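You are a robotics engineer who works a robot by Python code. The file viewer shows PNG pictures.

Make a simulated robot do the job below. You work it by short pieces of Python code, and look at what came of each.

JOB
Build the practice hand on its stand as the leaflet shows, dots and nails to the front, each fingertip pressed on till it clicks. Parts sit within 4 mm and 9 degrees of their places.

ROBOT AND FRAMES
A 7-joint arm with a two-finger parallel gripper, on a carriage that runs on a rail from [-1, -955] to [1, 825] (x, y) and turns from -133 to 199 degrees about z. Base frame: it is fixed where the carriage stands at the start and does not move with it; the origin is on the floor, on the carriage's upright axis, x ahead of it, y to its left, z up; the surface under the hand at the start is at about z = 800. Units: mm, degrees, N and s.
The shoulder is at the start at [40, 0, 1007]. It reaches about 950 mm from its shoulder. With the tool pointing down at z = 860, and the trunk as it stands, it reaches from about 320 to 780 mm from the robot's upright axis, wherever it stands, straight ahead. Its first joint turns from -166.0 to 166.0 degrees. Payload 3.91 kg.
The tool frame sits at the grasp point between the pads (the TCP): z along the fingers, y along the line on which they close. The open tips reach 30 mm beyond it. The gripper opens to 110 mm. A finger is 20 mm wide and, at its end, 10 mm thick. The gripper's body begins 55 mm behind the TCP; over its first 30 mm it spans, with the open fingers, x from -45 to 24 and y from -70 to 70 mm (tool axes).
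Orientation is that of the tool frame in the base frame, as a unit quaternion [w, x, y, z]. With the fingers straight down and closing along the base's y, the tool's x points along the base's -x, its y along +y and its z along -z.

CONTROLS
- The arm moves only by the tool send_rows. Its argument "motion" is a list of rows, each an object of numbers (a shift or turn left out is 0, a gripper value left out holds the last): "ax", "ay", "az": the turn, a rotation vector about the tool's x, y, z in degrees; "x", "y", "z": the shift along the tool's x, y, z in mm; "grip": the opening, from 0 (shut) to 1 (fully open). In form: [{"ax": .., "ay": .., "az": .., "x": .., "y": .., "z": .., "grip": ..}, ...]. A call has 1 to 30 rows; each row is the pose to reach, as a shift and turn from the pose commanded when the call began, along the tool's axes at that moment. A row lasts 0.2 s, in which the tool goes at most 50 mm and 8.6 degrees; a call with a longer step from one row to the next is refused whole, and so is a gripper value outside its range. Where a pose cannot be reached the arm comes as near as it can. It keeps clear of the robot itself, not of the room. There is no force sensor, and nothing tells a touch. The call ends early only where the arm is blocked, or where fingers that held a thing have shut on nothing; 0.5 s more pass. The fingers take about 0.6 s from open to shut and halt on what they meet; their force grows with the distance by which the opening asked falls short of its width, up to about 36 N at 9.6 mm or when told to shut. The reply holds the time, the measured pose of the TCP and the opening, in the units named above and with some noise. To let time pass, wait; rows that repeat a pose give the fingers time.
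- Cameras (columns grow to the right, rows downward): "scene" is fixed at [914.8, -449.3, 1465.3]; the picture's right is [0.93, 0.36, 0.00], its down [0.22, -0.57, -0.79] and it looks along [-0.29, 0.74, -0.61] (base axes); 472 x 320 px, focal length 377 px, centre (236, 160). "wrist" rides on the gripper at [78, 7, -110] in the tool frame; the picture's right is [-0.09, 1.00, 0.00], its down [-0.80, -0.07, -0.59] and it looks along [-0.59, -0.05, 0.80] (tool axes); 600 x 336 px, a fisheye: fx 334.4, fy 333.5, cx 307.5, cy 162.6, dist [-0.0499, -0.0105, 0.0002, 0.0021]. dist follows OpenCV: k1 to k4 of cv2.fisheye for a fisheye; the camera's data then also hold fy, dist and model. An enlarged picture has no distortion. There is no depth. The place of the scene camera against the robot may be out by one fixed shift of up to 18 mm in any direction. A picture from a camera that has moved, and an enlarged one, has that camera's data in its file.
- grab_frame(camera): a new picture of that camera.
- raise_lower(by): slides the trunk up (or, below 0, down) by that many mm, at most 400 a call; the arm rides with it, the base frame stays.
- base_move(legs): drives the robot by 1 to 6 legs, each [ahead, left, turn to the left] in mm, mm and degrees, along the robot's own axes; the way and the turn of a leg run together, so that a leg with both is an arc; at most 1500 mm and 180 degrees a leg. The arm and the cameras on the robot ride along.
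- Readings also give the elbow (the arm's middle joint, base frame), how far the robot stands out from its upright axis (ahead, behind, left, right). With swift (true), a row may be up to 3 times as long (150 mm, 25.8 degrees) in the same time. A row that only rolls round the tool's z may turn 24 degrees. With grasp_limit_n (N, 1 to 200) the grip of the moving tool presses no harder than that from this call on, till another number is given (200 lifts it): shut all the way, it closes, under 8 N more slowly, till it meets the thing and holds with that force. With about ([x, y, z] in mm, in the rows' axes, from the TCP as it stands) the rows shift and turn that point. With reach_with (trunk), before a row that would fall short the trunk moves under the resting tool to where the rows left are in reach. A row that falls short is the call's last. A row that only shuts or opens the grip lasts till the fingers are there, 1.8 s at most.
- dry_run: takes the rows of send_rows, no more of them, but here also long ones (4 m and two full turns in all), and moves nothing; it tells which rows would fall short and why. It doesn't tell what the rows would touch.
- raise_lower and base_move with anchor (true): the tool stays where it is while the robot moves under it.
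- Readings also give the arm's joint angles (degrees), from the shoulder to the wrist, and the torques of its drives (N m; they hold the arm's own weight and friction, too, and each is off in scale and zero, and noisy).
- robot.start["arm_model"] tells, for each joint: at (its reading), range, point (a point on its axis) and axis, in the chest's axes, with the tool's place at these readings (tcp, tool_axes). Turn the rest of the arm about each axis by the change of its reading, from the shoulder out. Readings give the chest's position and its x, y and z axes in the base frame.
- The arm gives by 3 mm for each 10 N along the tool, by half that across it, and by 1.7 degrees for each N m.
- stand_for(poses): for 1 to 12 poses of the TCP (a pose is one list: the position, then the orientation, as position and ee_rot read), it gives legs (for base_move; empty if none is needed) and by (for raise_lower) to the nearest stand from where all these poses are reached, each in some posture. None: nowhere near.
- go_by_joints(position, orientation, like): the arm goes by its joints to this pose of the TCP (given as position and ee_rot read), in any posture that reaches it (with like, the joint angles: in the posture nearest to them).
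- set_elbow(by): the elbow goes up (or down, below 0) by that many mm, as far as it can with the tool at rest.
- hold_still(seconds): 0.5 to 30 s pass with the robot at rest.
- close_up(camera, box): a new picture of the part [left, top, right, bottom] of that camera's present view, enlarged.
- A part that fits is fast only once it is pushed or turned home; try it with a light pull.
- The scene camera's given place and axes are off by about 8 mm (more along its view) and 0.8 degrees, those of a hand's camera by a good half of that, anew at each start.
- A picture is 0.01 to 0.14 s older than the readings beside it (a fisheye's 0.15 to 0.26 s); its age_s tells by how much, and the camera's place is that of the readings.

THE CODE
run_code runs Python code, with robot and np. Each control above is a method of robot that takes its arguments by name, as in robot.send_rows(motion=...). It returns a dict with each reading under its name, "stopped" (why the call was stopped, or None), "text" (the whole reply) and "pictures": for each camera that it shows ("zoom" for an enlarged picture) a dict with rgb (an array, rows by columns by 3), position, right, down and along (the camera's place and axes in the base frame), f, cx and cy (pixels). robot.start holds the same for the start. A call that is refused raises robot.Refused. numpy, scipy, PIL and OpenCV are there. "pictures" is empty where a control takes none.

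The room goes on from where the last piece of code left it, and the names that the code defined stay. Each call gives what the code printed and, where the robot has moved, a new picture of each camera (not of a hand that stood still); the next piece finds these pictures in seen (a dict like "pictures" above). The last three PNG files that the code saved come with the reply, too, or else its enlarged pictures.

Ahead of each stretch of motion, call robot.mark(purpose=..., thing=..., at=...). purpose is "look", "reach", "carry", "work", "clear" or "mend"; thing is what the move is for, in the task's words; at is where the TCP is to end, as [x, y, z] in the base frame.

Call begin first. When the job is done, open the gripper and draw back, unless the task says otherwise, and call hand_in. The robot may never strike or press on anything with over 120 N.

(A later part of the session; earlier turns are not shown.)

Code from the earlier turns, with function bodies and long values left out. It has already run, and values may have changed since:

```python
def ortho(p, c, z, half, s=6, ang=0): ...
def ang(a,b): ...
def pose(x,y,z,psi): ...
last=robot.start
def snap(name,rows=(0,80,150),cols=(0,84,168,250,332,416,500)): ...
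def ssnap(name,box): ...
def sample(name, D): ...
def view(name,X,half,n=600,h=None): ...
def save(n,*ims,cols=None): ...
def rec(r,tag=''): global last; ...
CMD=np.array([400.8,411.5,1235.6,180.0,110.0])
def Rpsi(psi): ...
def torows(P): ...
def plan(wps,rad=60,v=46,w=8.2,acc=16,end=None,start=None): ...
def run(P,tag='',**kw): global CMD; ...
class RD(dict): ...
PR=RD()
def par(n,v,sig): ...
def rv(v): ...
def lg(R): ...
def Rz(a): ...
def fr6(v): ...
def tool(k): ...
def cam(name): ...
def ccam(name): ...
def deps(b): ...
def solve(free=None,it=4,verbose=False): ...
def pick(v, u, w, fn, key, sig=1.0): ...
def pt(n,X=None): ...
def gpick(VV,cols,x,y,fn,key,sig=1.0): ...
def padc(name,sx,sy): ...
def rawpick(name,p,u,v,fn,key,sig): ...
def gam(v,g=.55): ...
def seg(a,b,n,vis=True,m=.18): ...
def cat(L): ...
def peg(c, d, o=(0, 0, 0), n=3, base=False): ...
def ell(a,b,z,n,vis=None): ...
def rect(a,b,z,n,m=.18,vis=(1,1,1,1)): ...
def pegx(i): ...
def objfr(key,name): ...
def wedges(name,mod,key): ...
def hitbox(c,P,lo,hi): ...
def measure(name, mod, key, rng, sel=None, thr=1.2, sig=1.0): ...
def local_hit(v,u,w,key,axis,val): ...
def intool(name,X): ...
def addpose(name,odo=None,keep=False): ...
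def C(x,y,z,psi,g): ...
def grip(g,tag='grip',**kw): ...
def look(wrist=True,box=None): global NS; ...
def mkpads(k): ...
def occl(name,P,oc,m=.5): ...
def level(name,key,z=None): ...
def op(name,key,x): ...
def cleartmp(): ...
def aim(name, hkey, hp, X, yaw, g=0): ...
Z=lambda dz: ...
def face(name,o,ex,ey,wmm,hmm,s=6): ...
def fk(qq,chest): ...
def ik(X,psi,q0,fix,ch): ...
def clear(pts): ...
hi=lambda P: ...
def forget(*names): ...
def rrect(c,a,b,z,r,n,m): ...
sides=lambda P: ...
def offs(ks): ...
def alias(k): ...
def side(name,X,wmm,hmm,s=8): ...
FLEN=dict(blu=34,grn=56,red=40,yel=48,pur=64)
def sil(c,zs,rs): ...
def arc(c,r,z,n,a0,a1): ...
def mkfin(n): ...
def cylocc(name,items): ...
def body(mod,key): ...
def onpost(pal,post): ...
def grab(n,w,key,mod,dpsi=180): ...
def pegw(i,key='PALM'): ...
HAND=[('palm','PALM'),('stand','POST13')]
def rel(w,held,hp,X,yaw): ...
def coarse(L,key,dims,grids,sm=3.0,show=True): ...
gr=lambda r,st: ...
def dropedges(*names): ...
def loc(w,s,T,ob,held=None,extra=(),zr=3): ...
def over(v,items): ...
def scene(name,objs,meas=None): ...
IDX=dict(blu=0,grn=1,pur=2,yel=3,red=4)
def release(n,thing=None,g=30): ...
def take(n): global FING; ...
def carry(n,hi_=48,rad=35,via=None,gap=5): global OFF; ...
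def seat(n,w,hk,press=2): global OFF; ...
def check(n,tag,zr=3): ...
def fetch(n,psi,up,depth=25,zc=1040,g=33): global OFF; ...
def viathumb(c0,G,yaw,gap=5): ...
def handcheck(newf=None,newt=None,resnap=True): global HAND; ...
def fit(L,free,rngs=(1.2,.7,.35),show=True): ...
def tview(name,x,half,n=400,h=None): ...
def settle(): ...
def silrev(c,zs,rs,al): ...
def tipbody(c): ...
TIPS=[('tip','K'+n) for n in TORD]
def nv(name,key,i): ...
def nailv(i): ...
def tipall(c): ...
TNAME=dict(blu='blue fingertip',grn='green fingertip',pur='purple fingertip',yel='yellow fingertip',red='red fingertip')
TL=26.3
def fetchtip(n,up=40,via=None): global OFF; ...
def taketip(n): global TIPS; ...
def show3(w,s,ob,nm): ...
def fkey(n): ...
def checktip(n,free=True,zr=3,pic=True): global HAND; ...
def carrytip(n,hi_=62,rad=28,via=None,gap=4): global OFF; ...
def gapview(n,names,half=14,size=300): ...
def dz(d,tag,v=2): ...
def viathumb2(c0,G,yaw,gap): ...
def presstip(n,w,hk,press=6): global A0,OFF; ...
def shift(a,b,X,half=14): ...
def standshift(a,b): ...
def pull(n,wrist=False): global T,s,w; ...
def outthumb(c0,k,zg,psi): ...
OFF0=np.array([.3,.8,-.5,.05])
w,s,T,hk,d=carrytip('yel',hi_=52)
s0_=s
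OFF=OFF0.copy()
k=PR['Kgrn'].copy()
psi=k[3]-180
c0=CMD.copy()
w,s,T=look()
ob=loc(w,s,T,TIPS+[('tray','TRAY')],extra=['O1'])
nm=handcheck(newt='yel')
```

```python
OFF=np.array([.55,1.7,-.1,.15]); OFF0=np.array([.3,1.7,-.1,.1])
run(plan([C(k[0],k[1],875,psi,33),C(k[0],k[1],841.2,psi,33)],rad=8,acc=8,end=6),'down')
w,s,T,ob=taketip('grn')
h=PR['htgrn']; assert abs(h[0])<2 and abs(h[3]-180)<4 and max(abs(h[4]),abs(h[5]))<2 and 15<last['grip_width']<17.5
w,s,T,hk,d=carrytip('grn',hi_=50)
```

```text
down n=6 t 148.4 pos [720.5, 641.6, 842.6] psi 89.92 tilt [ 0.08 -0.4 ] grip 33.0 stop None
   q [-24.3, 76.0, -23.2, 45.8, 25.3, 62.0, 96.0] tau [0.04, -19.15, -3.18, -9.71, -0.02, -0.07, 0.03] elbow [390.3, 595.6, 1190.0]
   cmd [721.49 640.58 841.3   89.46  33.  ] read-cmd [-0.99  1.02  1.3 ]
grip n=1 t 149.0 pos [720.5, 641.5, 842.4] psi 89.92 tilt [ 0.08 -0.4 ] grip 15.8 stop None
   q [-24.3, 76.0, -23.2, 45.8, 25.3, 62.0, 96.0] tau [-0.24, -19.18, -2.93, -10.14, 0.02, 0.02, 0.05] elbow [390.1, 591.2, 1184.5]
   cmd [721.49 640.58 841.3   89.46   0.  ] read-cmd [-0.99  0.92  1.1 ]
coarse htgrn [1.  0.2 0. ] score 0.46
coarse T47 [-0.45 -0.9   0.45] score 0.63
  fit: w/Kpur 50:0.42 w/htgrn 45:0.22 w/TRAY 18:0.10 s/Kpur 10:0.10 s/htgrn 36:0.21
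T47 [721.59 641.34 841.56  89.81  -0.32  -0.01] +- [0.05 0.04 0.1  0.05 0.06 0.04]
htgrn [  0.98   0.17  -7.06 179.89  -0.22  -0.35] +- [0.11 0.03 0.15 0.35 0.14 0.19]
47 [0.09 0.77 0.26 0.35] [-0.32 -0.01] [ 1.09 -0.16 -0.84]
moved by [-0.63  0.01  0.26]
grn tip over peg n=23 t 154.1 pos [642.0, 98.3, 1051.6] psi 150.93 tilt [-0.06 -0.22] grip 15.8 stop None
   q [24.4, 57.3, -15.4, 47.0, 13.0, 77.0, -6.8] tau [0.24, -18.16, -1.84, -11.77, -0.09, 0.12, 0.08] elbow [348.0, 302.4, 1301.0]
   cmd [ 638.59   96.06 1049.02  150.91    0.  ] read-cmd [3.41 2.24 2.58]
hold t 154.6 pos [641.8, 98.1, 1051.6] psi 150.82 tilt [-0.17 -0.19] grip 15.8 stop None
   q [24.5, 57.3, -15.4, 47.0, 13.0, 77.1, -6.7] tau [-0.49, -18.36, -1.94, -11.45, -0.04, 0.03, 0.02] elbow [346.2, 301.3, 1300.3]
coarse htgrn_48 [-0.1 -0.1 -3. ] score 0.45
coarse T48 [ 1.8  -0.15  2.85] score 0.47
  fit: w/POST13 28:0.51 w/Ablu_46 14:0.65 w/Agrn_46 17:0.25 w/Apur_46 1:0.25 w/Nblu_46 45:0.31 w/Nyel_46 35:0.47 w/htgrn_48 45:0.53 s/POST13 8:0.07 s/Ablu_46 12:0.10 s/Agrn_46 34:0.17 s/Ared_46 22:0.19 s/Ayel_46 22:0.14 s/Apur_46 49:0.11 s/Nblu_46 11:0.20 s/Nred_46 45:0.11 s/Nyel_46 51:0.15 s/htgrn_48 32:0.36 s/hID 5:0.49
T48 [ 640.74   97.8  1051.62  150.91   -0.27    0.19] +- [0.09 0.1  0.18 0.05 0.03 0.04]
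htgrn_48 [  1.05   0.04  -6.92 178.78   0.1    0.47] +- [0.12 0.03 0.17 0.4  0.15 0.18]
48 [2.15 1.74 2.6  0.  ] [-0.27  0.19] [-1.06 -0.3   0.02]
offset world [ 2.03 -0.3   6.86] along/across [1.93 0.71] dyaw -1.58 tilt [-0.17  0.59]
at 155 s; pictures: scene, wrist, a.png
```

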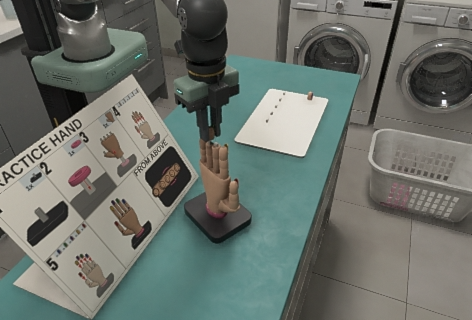

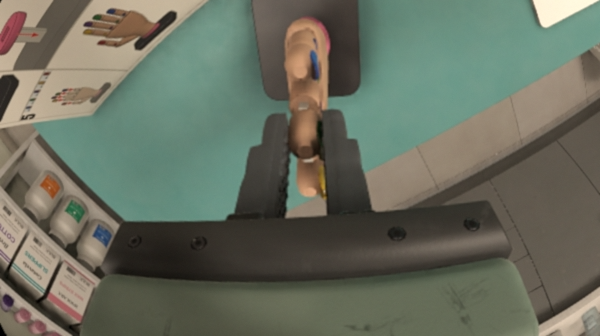

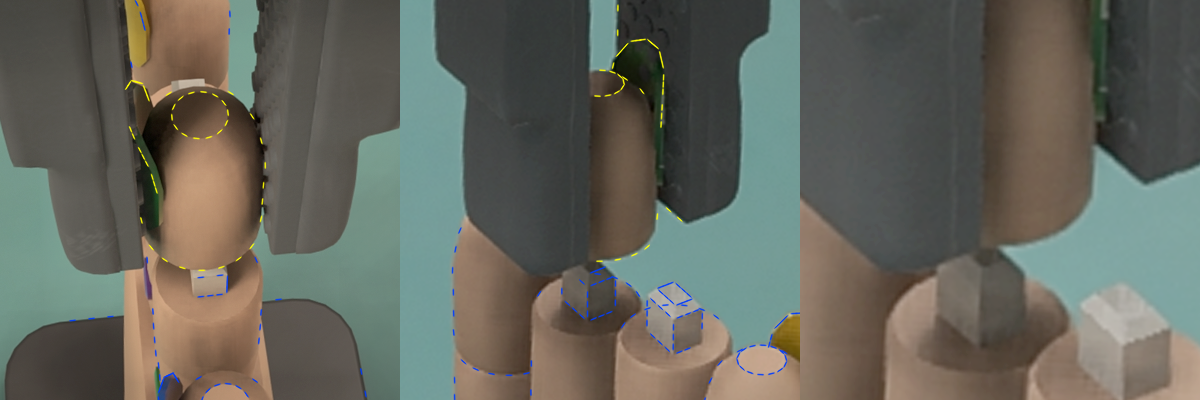

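```python
PR[hk][3]=179.5; PR[hk][5]=.1
s0_=s
f=PR[fkey('grn')]; OFF=PR[T][:4]-CMD[:4]; OFFH=OFF.copy()
a=aim(w,hk,[0,0,-TL],f[:3],(f[3]+PR[HAND[0][1]][3])/2); print('corr',a-CMD); A0=a+Z(-8)
robot.mark(purpose='work',thing=TNAME['grn'],at=[float(x) for x in A0[:3]])
run(plan([a+Z(3),a+Z(-15)],rad=1.5,v=3.5,acc=2,start=1.2),'press grn')
w,s,T=look(box=[160,75,260,245]); standshift(s0_,s)
save('a.png',*gapview('grn',[s0_,s,w],16,300))
```

```text
corr [-1.88  0.23 -6.86  0.61  0.  ]
press grn n=9 t 156.5 pos [639.4, 98.1, 1036.5] psi 151.98 tilt [ 0.06 -0.25] grip 15.8 stop None
   q [24.4, 57.3, -15.1, 49.3, 12.8, 74.4, -8.0] tau [-0.81, -11.96, -1.0, -4.6, -0.06, -0.03, 0.04] elbow [345.4, 299.8, 1301.9]
   cmd [ 636.71   96.29 1027.17  151.52    0.  ] read-cmd [2.69 1.81 9.33]
stand corner shifts (right, down) mm [array([-0.,  0.], dtype=float32), array([0., 0.], dtype=float32), array([-0.,  0.], dtype=float32)]
at 157 s; pictures: scene, wrist, a.png
```

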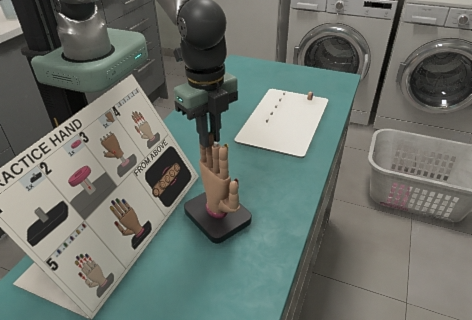

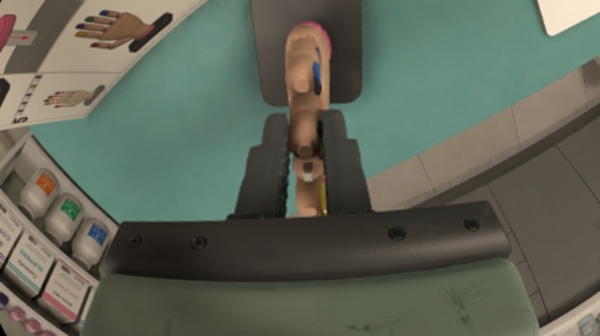

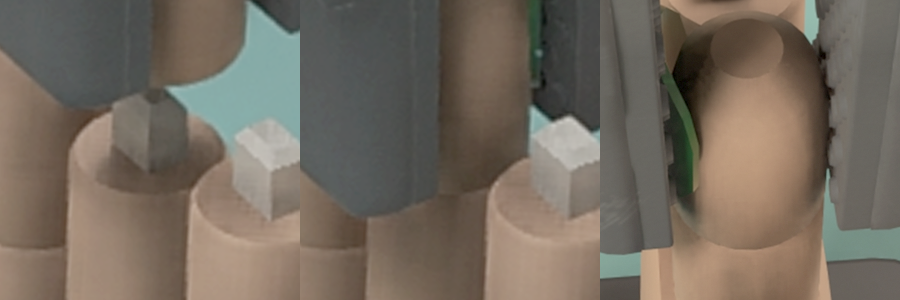

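```python
pull('grn')
```

```text
pull n=5 t 157.9 pos [638.8, 98.2, 1040.8] psi 151.87 tilt [-0.17 -0.19] grip 15.8 stop None
   q [24.4, 57.2, -15.1, 48.9, 12.8, 75.1, -7.9] tau [-0.68, -18.56, -1.92, -11.4, -0.08, 0.02, 0.05] elbow [347.6, 300.5, 1301.2]
   cmd [ 636.71   96.29 1036.67  151.52    0.  ] read-cmd [2.09 1.91 4.13]
at 158 s; pictures: scene, wrist, a.png
```

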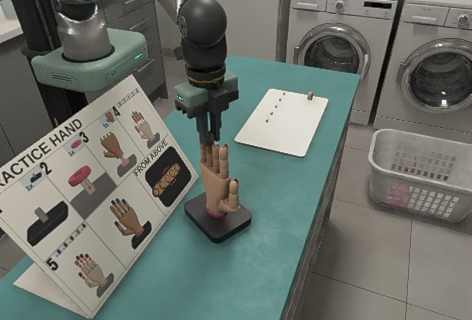

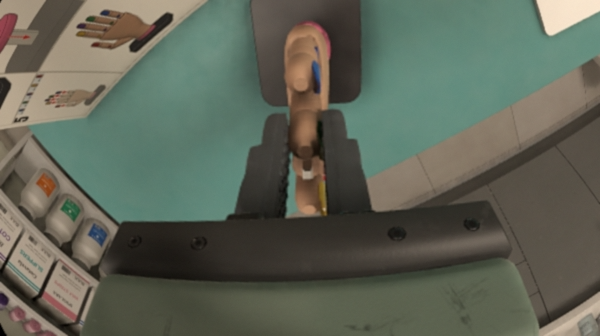

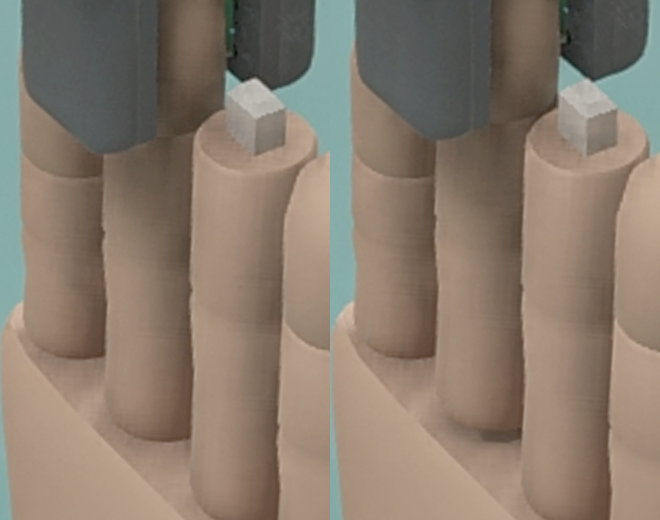

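```python
dz(A0[2]-1.0-CMD[2],'back down',v=3)
release('grn',TNAME['grn']); OFF0=np.array([.2,1.1,.1,.2])
fetchtip('pur',up=36)
w,s,T,ob=taketip('pur'); nm=handcheck(newt='grn'); show3(w,s,ob,nm)
```

```text
back down n=3 t 158.6 pos [640.3, 98.4, 1036.8] psi 151.87 tilt [-0.17 -0.19] grip 15.8 stop None
   q [24.4, 57.4, -15.0, 49.1, 12.8, 74.8, -7.9] tau [0.1, -17.25, -1.61, -10.29, 0.02, 0.02, 0.02] elbow [345.3, 301.8, 1303.2]
   cmd [ 636.71   96.29 1033.17  151.52    0.  ] read-cmd [3.59 2.11 3.63]
open n=1 t 159.2 pos [638.8, 97.4, 1035.8] psi 151.98 tilt [-0.19 -0.31] grip 29.7 stop None
   q [24.4, 57.4, -15.0, 49.2, 12.8, 74.7, -7.9] tau [-0.23, -18.02, -1.94, -11.76, -0.06, 0.05, 0.05] elbow [345.3, 301.8, 1303.2]
   cmd [ 636.71   96.29 1033.17  151.52   30.  ] read-cmd [2.09 1.11 2.63]
to tip pur n=23 t 164.4 pos [720.7, 688.6, 840.9] psi 89.68 tilt [-0.16 -0.49] grip 32.9 stop None
   q [-26.0, 80.0, -22.2, 36.6, 23.5, 66.4, 102.3] tau [0.06, -19.77, -2.7, -10.06, -0.02, -0.01, 0.04] elbow [388.9, 603.4, 1160.9]
   cmd [722.03 687.28 841.1   89.53  33.  ] read-cmd [-1.33  1.32 -0.2 ]
grip n=1 t 165.0 pos [720.7, 688.5, 840.9] psi 89.68 tilt [-0.16 -0.49] grip 15.9 stop None
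   q [-26.0, 79.9, -22.3, 36.6, 23.5, 66.3, 102.2] tau [-0.24, -19.53, -2.7, -10.9, -0.04, 0.0, 0.02] elbow [388.9, 603.4, 1160.9]
   cmd [722.03 687.28 841.1   89.53   0.  ] read-cmd [-1.33  1.22 -0.2 ]
coarse htpur [-0.6 -0.   0. ] score 0.48
coarse T51 [ 0.3  2.4 -0.9] score 0.72
  fit: w/htpur 45:0.28 w/TRAY 10:0.16 s/htpur 37:0.27
T51 [722.45 690.07 840.41  89.68  -0.51   0.11] +- [0.11 0.61 0.15 0.07 0.08 0.06]
htpur [ -0.39  -0.01  -6.61 179.61   0.22   0.05] +- [0.2  0.03 0.28 0.36 0.15 0.22]
51 [ 0.43  2.79 -0.69  0.15] [-0.51  0.11] [ 1.75  1.57 -0.49]
moved by [ 0.22  1.24 -0.42]
hand: {'POST13': 0.07, 'Ablu_51': 0.12, 'Agrn_51': 0.09, 'Ared_51': 0.19, 'Ayel_51': 0.16, 'Apur_51': 0.11, 'Nblu_51': 0.13, 'Nred_51': 0.11, 'Nyel_51': 0.11, 'Ngrn_51': 0.1}
seat error [ 0.08  0.08  0.26 -0.36  0.24  0.36]
at 165 s; pictures: scene, wrist, a.png
```

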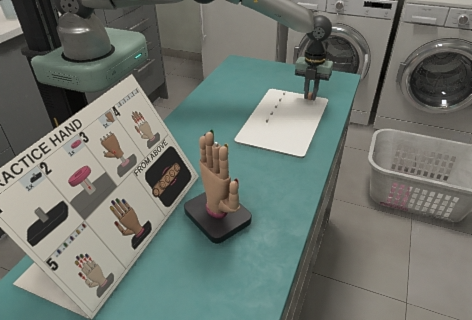

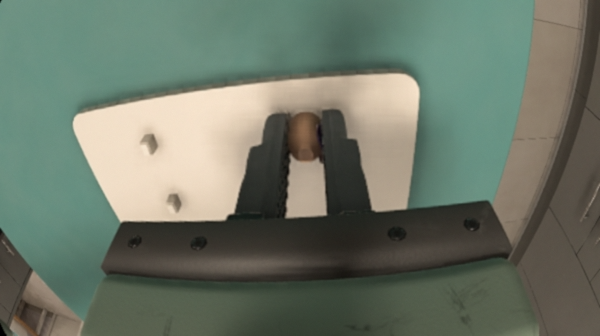

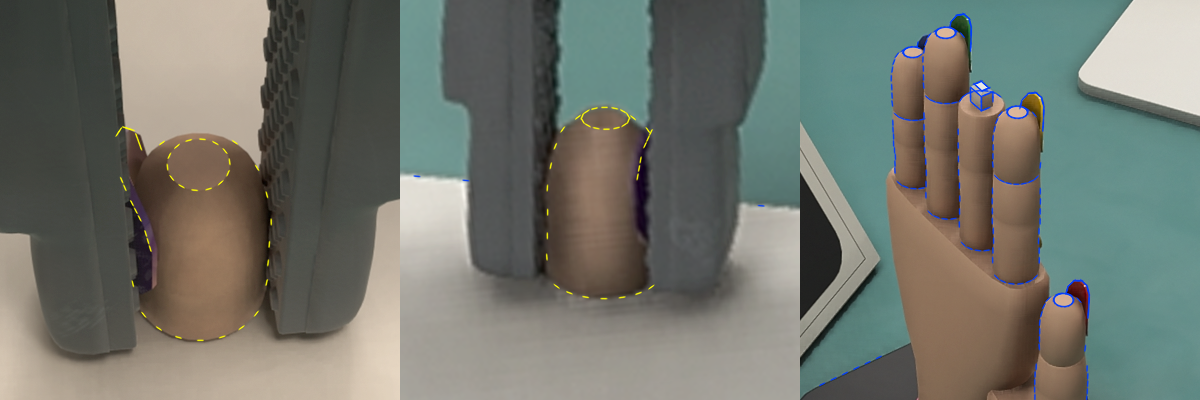

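```python
OFF0=np.array([2.1,1.7,2.5,.05])
w,s,T,hk,d=carrytip('pur',hi_=46,rad=24)
```

```text
pur tip over peg n=24 t 170.4 pos [657.5, 86.9, 1056.2] psi 150.93 tilt [-0.14 -0.08] grip 15.9 stop None
   q [26.3, 62.9, -14.4, 34.9, 12.6, 83.0, -5.3] tau [-0.27, -19.3, -1.05, -12.16, 0.12, 0.1, 0.01] elbow [352.5, 286.9, 1268.3]
   cmd [ 655.52   85.8  1053.88  150.68    0.  ] read-cmd [1.98 1.1  2.32]
hold t 170.9 pos [657.5, 87.0, 1056.6] psi 150.93 tilt [-0.14 -0.08] grip 15.9 stop None
   q [26.3, 62.9, -14.3, 34.9, 12.7, 83.1, -5.3] tau [-0.43, -19.15, -1.35, -11.45, -0.03, -0.03, 0.02] elbow [352.5, 286.9, 1268.3]
coarse htpur_52 [-0.   0.1  0. ] score 0.49
coarse T52 [-0.3  -0.    0.15] score 0.54
  fit: w/POST13 25:0.48 w/Ablu_51 10:0.39 w/Agrn_51 11:0.45 w/Apur_51 2:0.53 w/Nblu_51 46:0.21 w/Nyel_51 5:1.26 w/Ngrn_51 45:0.28 w/htpur_52 42:0.35 s/POST13 8:0.07 s/Ablu_51 12:0.10 s/Agrn_51 12:0.13 s/Ared_51 22:0.18 s/Ayel_51 22:0.15 s/Apur_51 28:0.19 s/Nblu_51 25:0.18 s/Nred_51 45:0.13 s/Nyel_51 52:0.18 s/Ngrn_51 5:0.28 s/htpur_52 34:0.37 s/hID 4:0.48
T52 [ 657.41   87.45 1056.04  150.84   -0.17    0.09] +- [0.09 0.1  0.18 0.06 0.03 0.04]
htpur_52 [ -0.16   0.02  -6.23 179.89   0.24   0.21] +- [0.11 0.03 0.16 0.35 0.15 0.19]
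52 [1.89 1.65 2.16 0.16] [-0.17  0.09] [-0.09  0.45 -0.56]
offset world [-0.39 -0.13  4.06] along/across [-0.28 -0.31] dyaw 0.43 tilt [0.02 0.48]
at 171 s; pictures: scene, wrist, a.png
```

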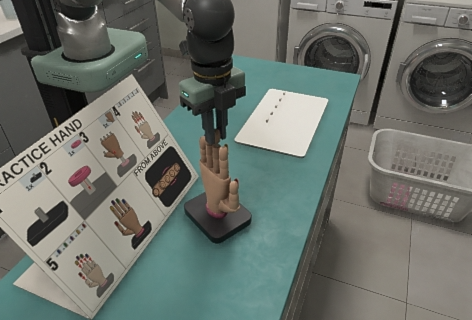

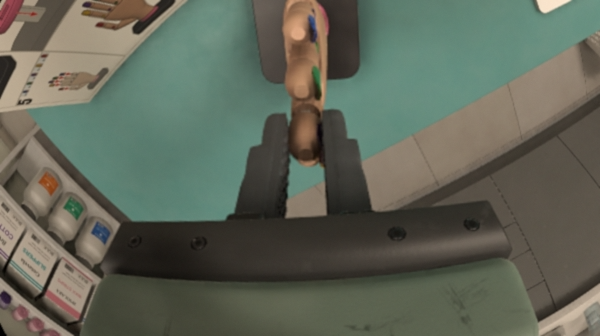

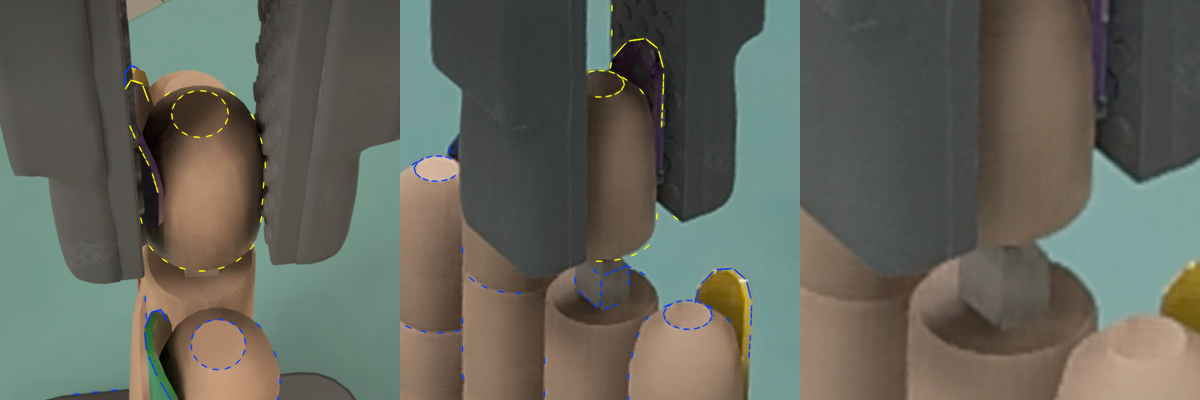

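```python
s0_=s
w,s,T=presstip('pur',w,hk,7); standshift(s0_,s)
save('a.png',*gapview('pur',[s0_,s,w],16,300))
```

```text
corr [ 0.39  0.13 -4.06 -0.2   0.  ]
press pur n=8 t 172.7 pos [659.4, 87.1, 1044.6] psi 150.93 tilt [ 0.14 -0.39] grip 15.9 stop None
   q [26.1, 63.0, -14.3, 36.9, 12.6, 80.7, -5.5] tau [-0.84, -13.77, -1.15, -5.76, -0.05, 0.16, 0.07] elbow [355.0, 286.7, 1267.3]
   cmd [ 655.91   85.93 1034.82  150.48    0.  ] read-cmd [3.49 1.17 9.78]
stand corner shifts (right, down) mm [array([ 0., -0.], dtype=float32), array([ 0., -0.], dtype=float32), array([ 0., -0.], dtype=float32)]
at 173 s; pictures: scene, wrist, a.png
```

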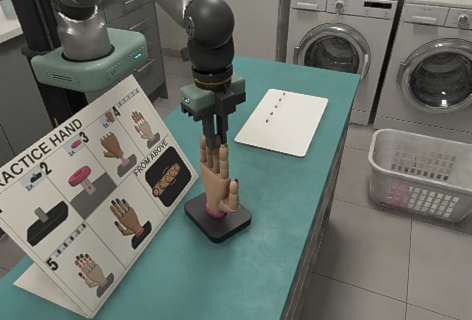

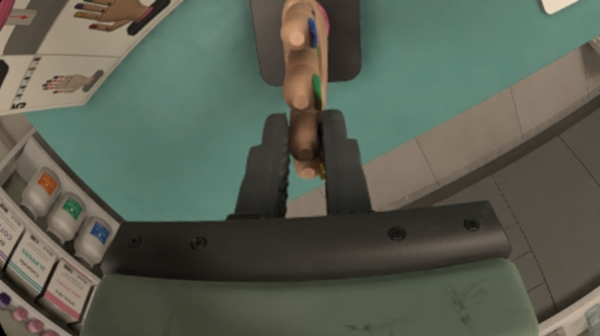

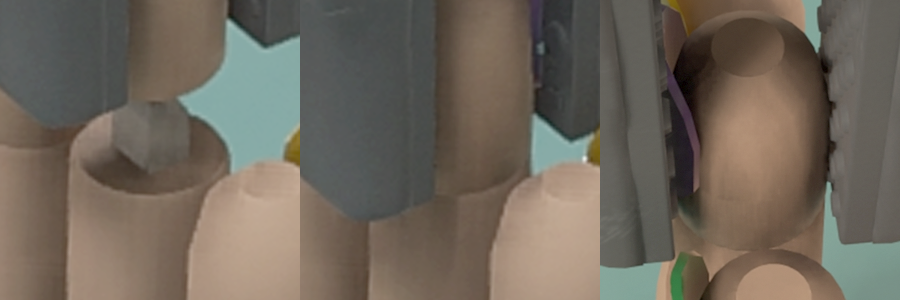

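```python
pull('pur')
```

```text
pull n=5 t 174.0 pos [658.4, 86.9, 1047.4] psi 150.93 tilt [ 0.05 -0.25] grip 15.9 stop None
   q [26.2, 63.2, -14.2, 35.7, 12.6, 81.9, -5.3] tau [-0.35, -19.05, -1.28, -11.89, 0.02, 0.09, 0.05] elbow [355.1, 284.1, 1267.2]
   cmd [ 655.91   85.93 1044.32  150.48    0.  ] read-cmd [2.49 0.97 3.08]
at 174 s; pictures: scene, wrist, a.png
```

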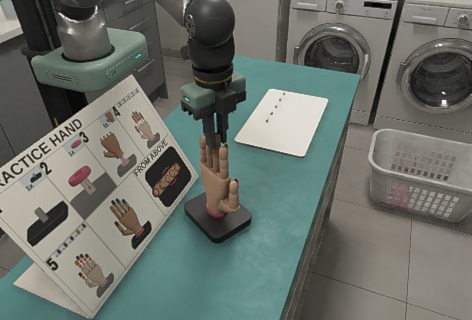

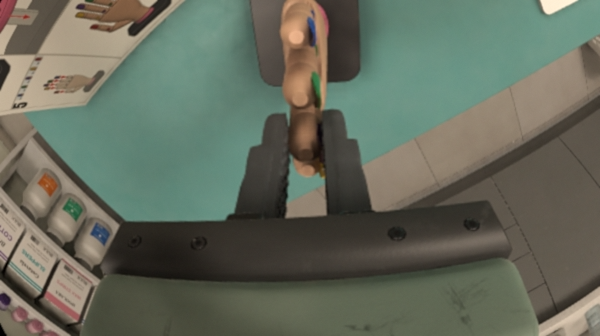

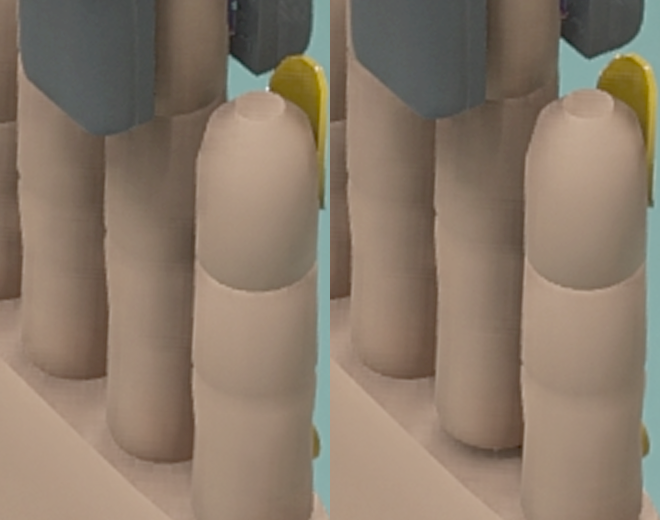

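```python
dz(A0[2]-1.0-CMD[2],'back down',v=3)
robot.mark(purpose='clear',thing=TNAME['pur'],at=[680,290,1120]); grip(32,'open')
run(plan([CMD+Z(62),C(680,290,1120,150,50)],rad=25,end=10,start=8),'draw back')
w,s,T=look(); nm=handcheck(newt='pur')
o,R=fr6(PR['POST13']); R=R@Rz(180)
for m,k in HAND:
    if m=='stand': continue
    n=k[1:4]
    nom=np.array([0,0,97.7]) if m=='palm' else pegx(IDX[n])+[0,0,97.7-16+FLEN[n]+(8 if k[0]=='A' else TL)]
    print(k,'off',R.T@(PR[k][:3]-o)-nom,'yaw %.1f'%((PR[k][3]-PR['POST13'][3])%360-180),'tilt',PR[k][4:])
standshift('s13b',nm)
for X in([396,200,1060],[530,200,805],[575,378,808]): print('leaflet/tray shift',end=' ') if X[0]==396 else 0
ssnap('sEnd',[100,60,340,250]); print([shift('s0','sEnd',X,20) for X in([530,205,805],[778,378,808])])
save('a.png',gam(view(w,[660,85,925],105,600,750),.8),gam(view(nm,[660,85,915],105,600,750),.8))
```

```text
back down n=3 t 174.8 pos [658.1, 87.0, 1044.5] psi 150.93 tilt [ 0.05 -0.25] grip 15.9 stop None
   q [26.2, 63.3, -14.2, 36.0, 12.6, 81.5, -5.4] tau [-0.56, -18.61, -1.29, -11.37, 0.0, 0.07, 0.03] elbow [355.1, 284.1, 1267.2]
   cmd [ 655.91   85.93 1040.82  150.48    0.  ] read-cmd [2.19 1.07 3.68]
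open n=1 t 175.4 pos [658.1, 87.0, 1044.5] psi 150.93 tilt [ 0.05 -0.25] grip 32.0 stop None
   q [26.2, 63.3, -14.2, 36.0, 12.6, 81.5, -5.4] tau [-0.12, -18.91, -1.1, -11.88, -0.03, 0.07, 0.03] elbow [355.3, 286.9, 1269.8]
   cmd [ 655.91   85.93 1040.82  150.48   32.  ] read-cmd [2.19 1.07 3.68]
draw back n=11 t 178.1 pos [679.0, 290.7, 1119.6] psi 149.98 tilt [ 0.35 -0.45] grip 49.1 stop None
   q [5.6, 46.4, -17.5, 57.1, 12.5, 77.7, 9.6] tau [0.15, -16.49, -1.98, -11.97, 0.05, 0.12, 0.02] elbow [337.6, 410.9, 1362.6]
   cmd [ 678.11  288.35 1117.84  149.84   50.  ] read-cmd [0.89 2.35 1.76]
hand: {'POST13': 0.1, 'Ablu_55': 0.08, 'Agrn_55': 0.11, 'Ared_55': 0.23, 'Ayel_55': 0.16, 'Apur_55': 0.13, 'Nblu_55': 0.13, 'Nred_55': 0.08, 'Nyel_55': 0.14, 'Ngrn_55': 0.1, 'Npur_55': 0.09}
seat error [-0.1  -0.02  0.14 -0.    0.4   0.39]
PALM_55 off [-0.19  0.09  0.  ] yaw 0.1 tilt [-0.09 -0.06]
Ablu_55 off [-0.39  0.24  0.09] yaw 0.6 tilt [-0.09 -0.09]
Agrn_55 off [-0.3   0.14  0.08] yaw 0.6 tilt [0.33 0.22]
Ared_55 off [ 0.05 -0.12  0.25] yaw -0.5 tilt [-0.18 -0.15]
Ayel_55 off [-0.51 -0.26  0.03] yaw 0.5 tilt [ 0.02 -0.06]
Apur_55 off [-0.46  0.29 -0.  ] yaw -0.4 tilt [-0.01  0.17]
Nblu_55 off [-0.41  0.23  0.31] yaw 0.2 tilt [-0.23 -0.17]
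Nred_55 off [ 0.05 -0.11  0.21] yaw -1.0 tilt [0.39 0.22]
Nyel_55 off [-0.37 -0.15  0.17] yaw -0.3 tilt [0.28 0.6 ]
Ngrn_55 off [-0.4   0.33  0.29] yaw 0.7 tilt [-0.39 -0.11]
Npur_55 off [-0.45  0.32  0.14] yaw -0.4 tilt [0.4  0.39]
stand corner shifts (right, down) mm [array([0.02, 0.02], dtype=float32), array([0.01, 0.01], dtype=float32), array([-0.19,  0.06], dtype=float32)]
leaflet/tray shift [array([0.01, 0.01], dtype=float32), array([ 0.23, -0.01], dtype=float32)]
at 178 s; pictures: scene, wrist, a.png
```

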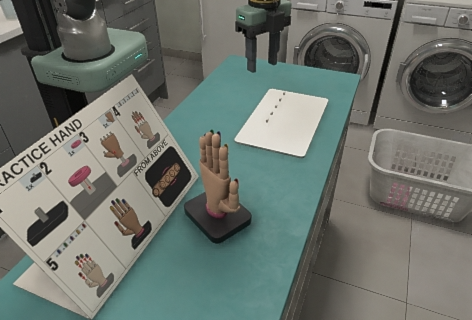

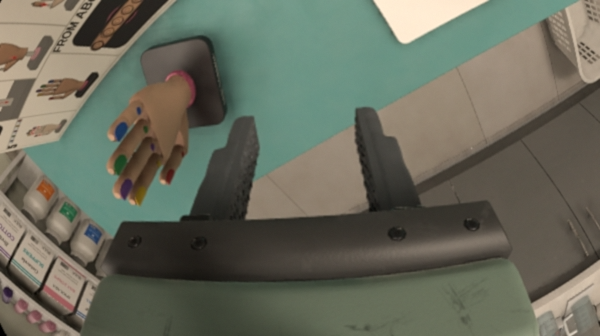

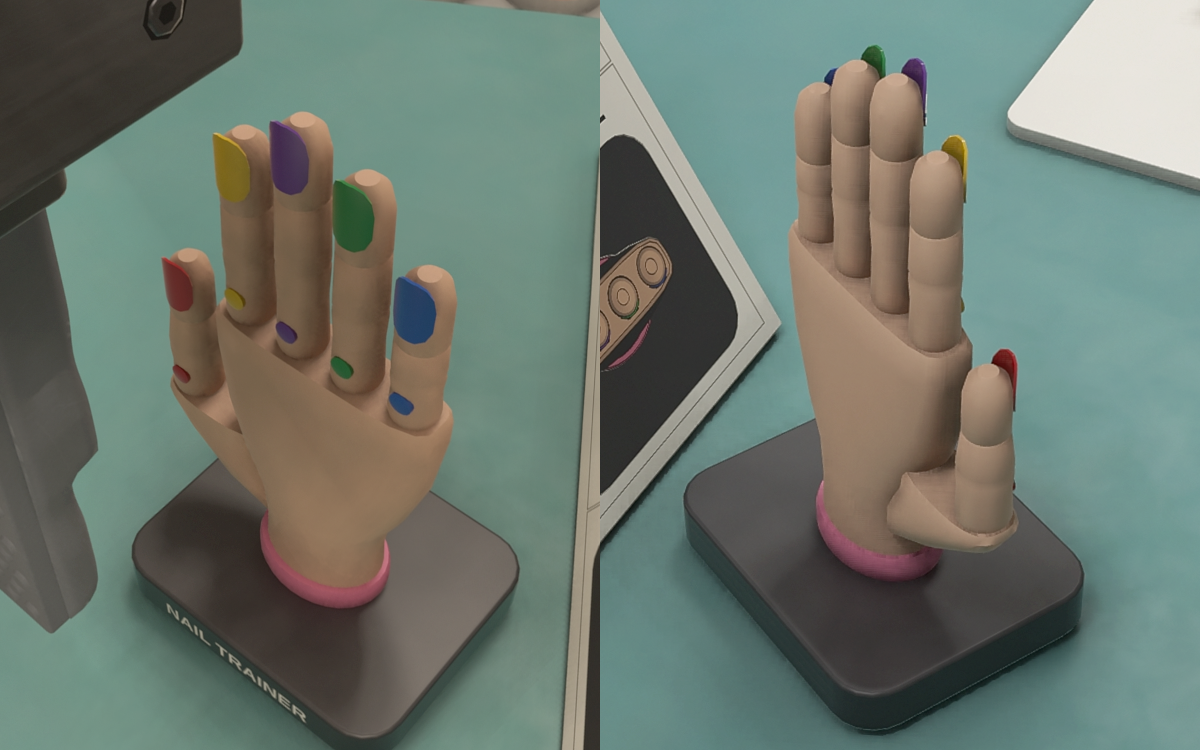

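Request:
hand_in()

```text
Handed in.
```

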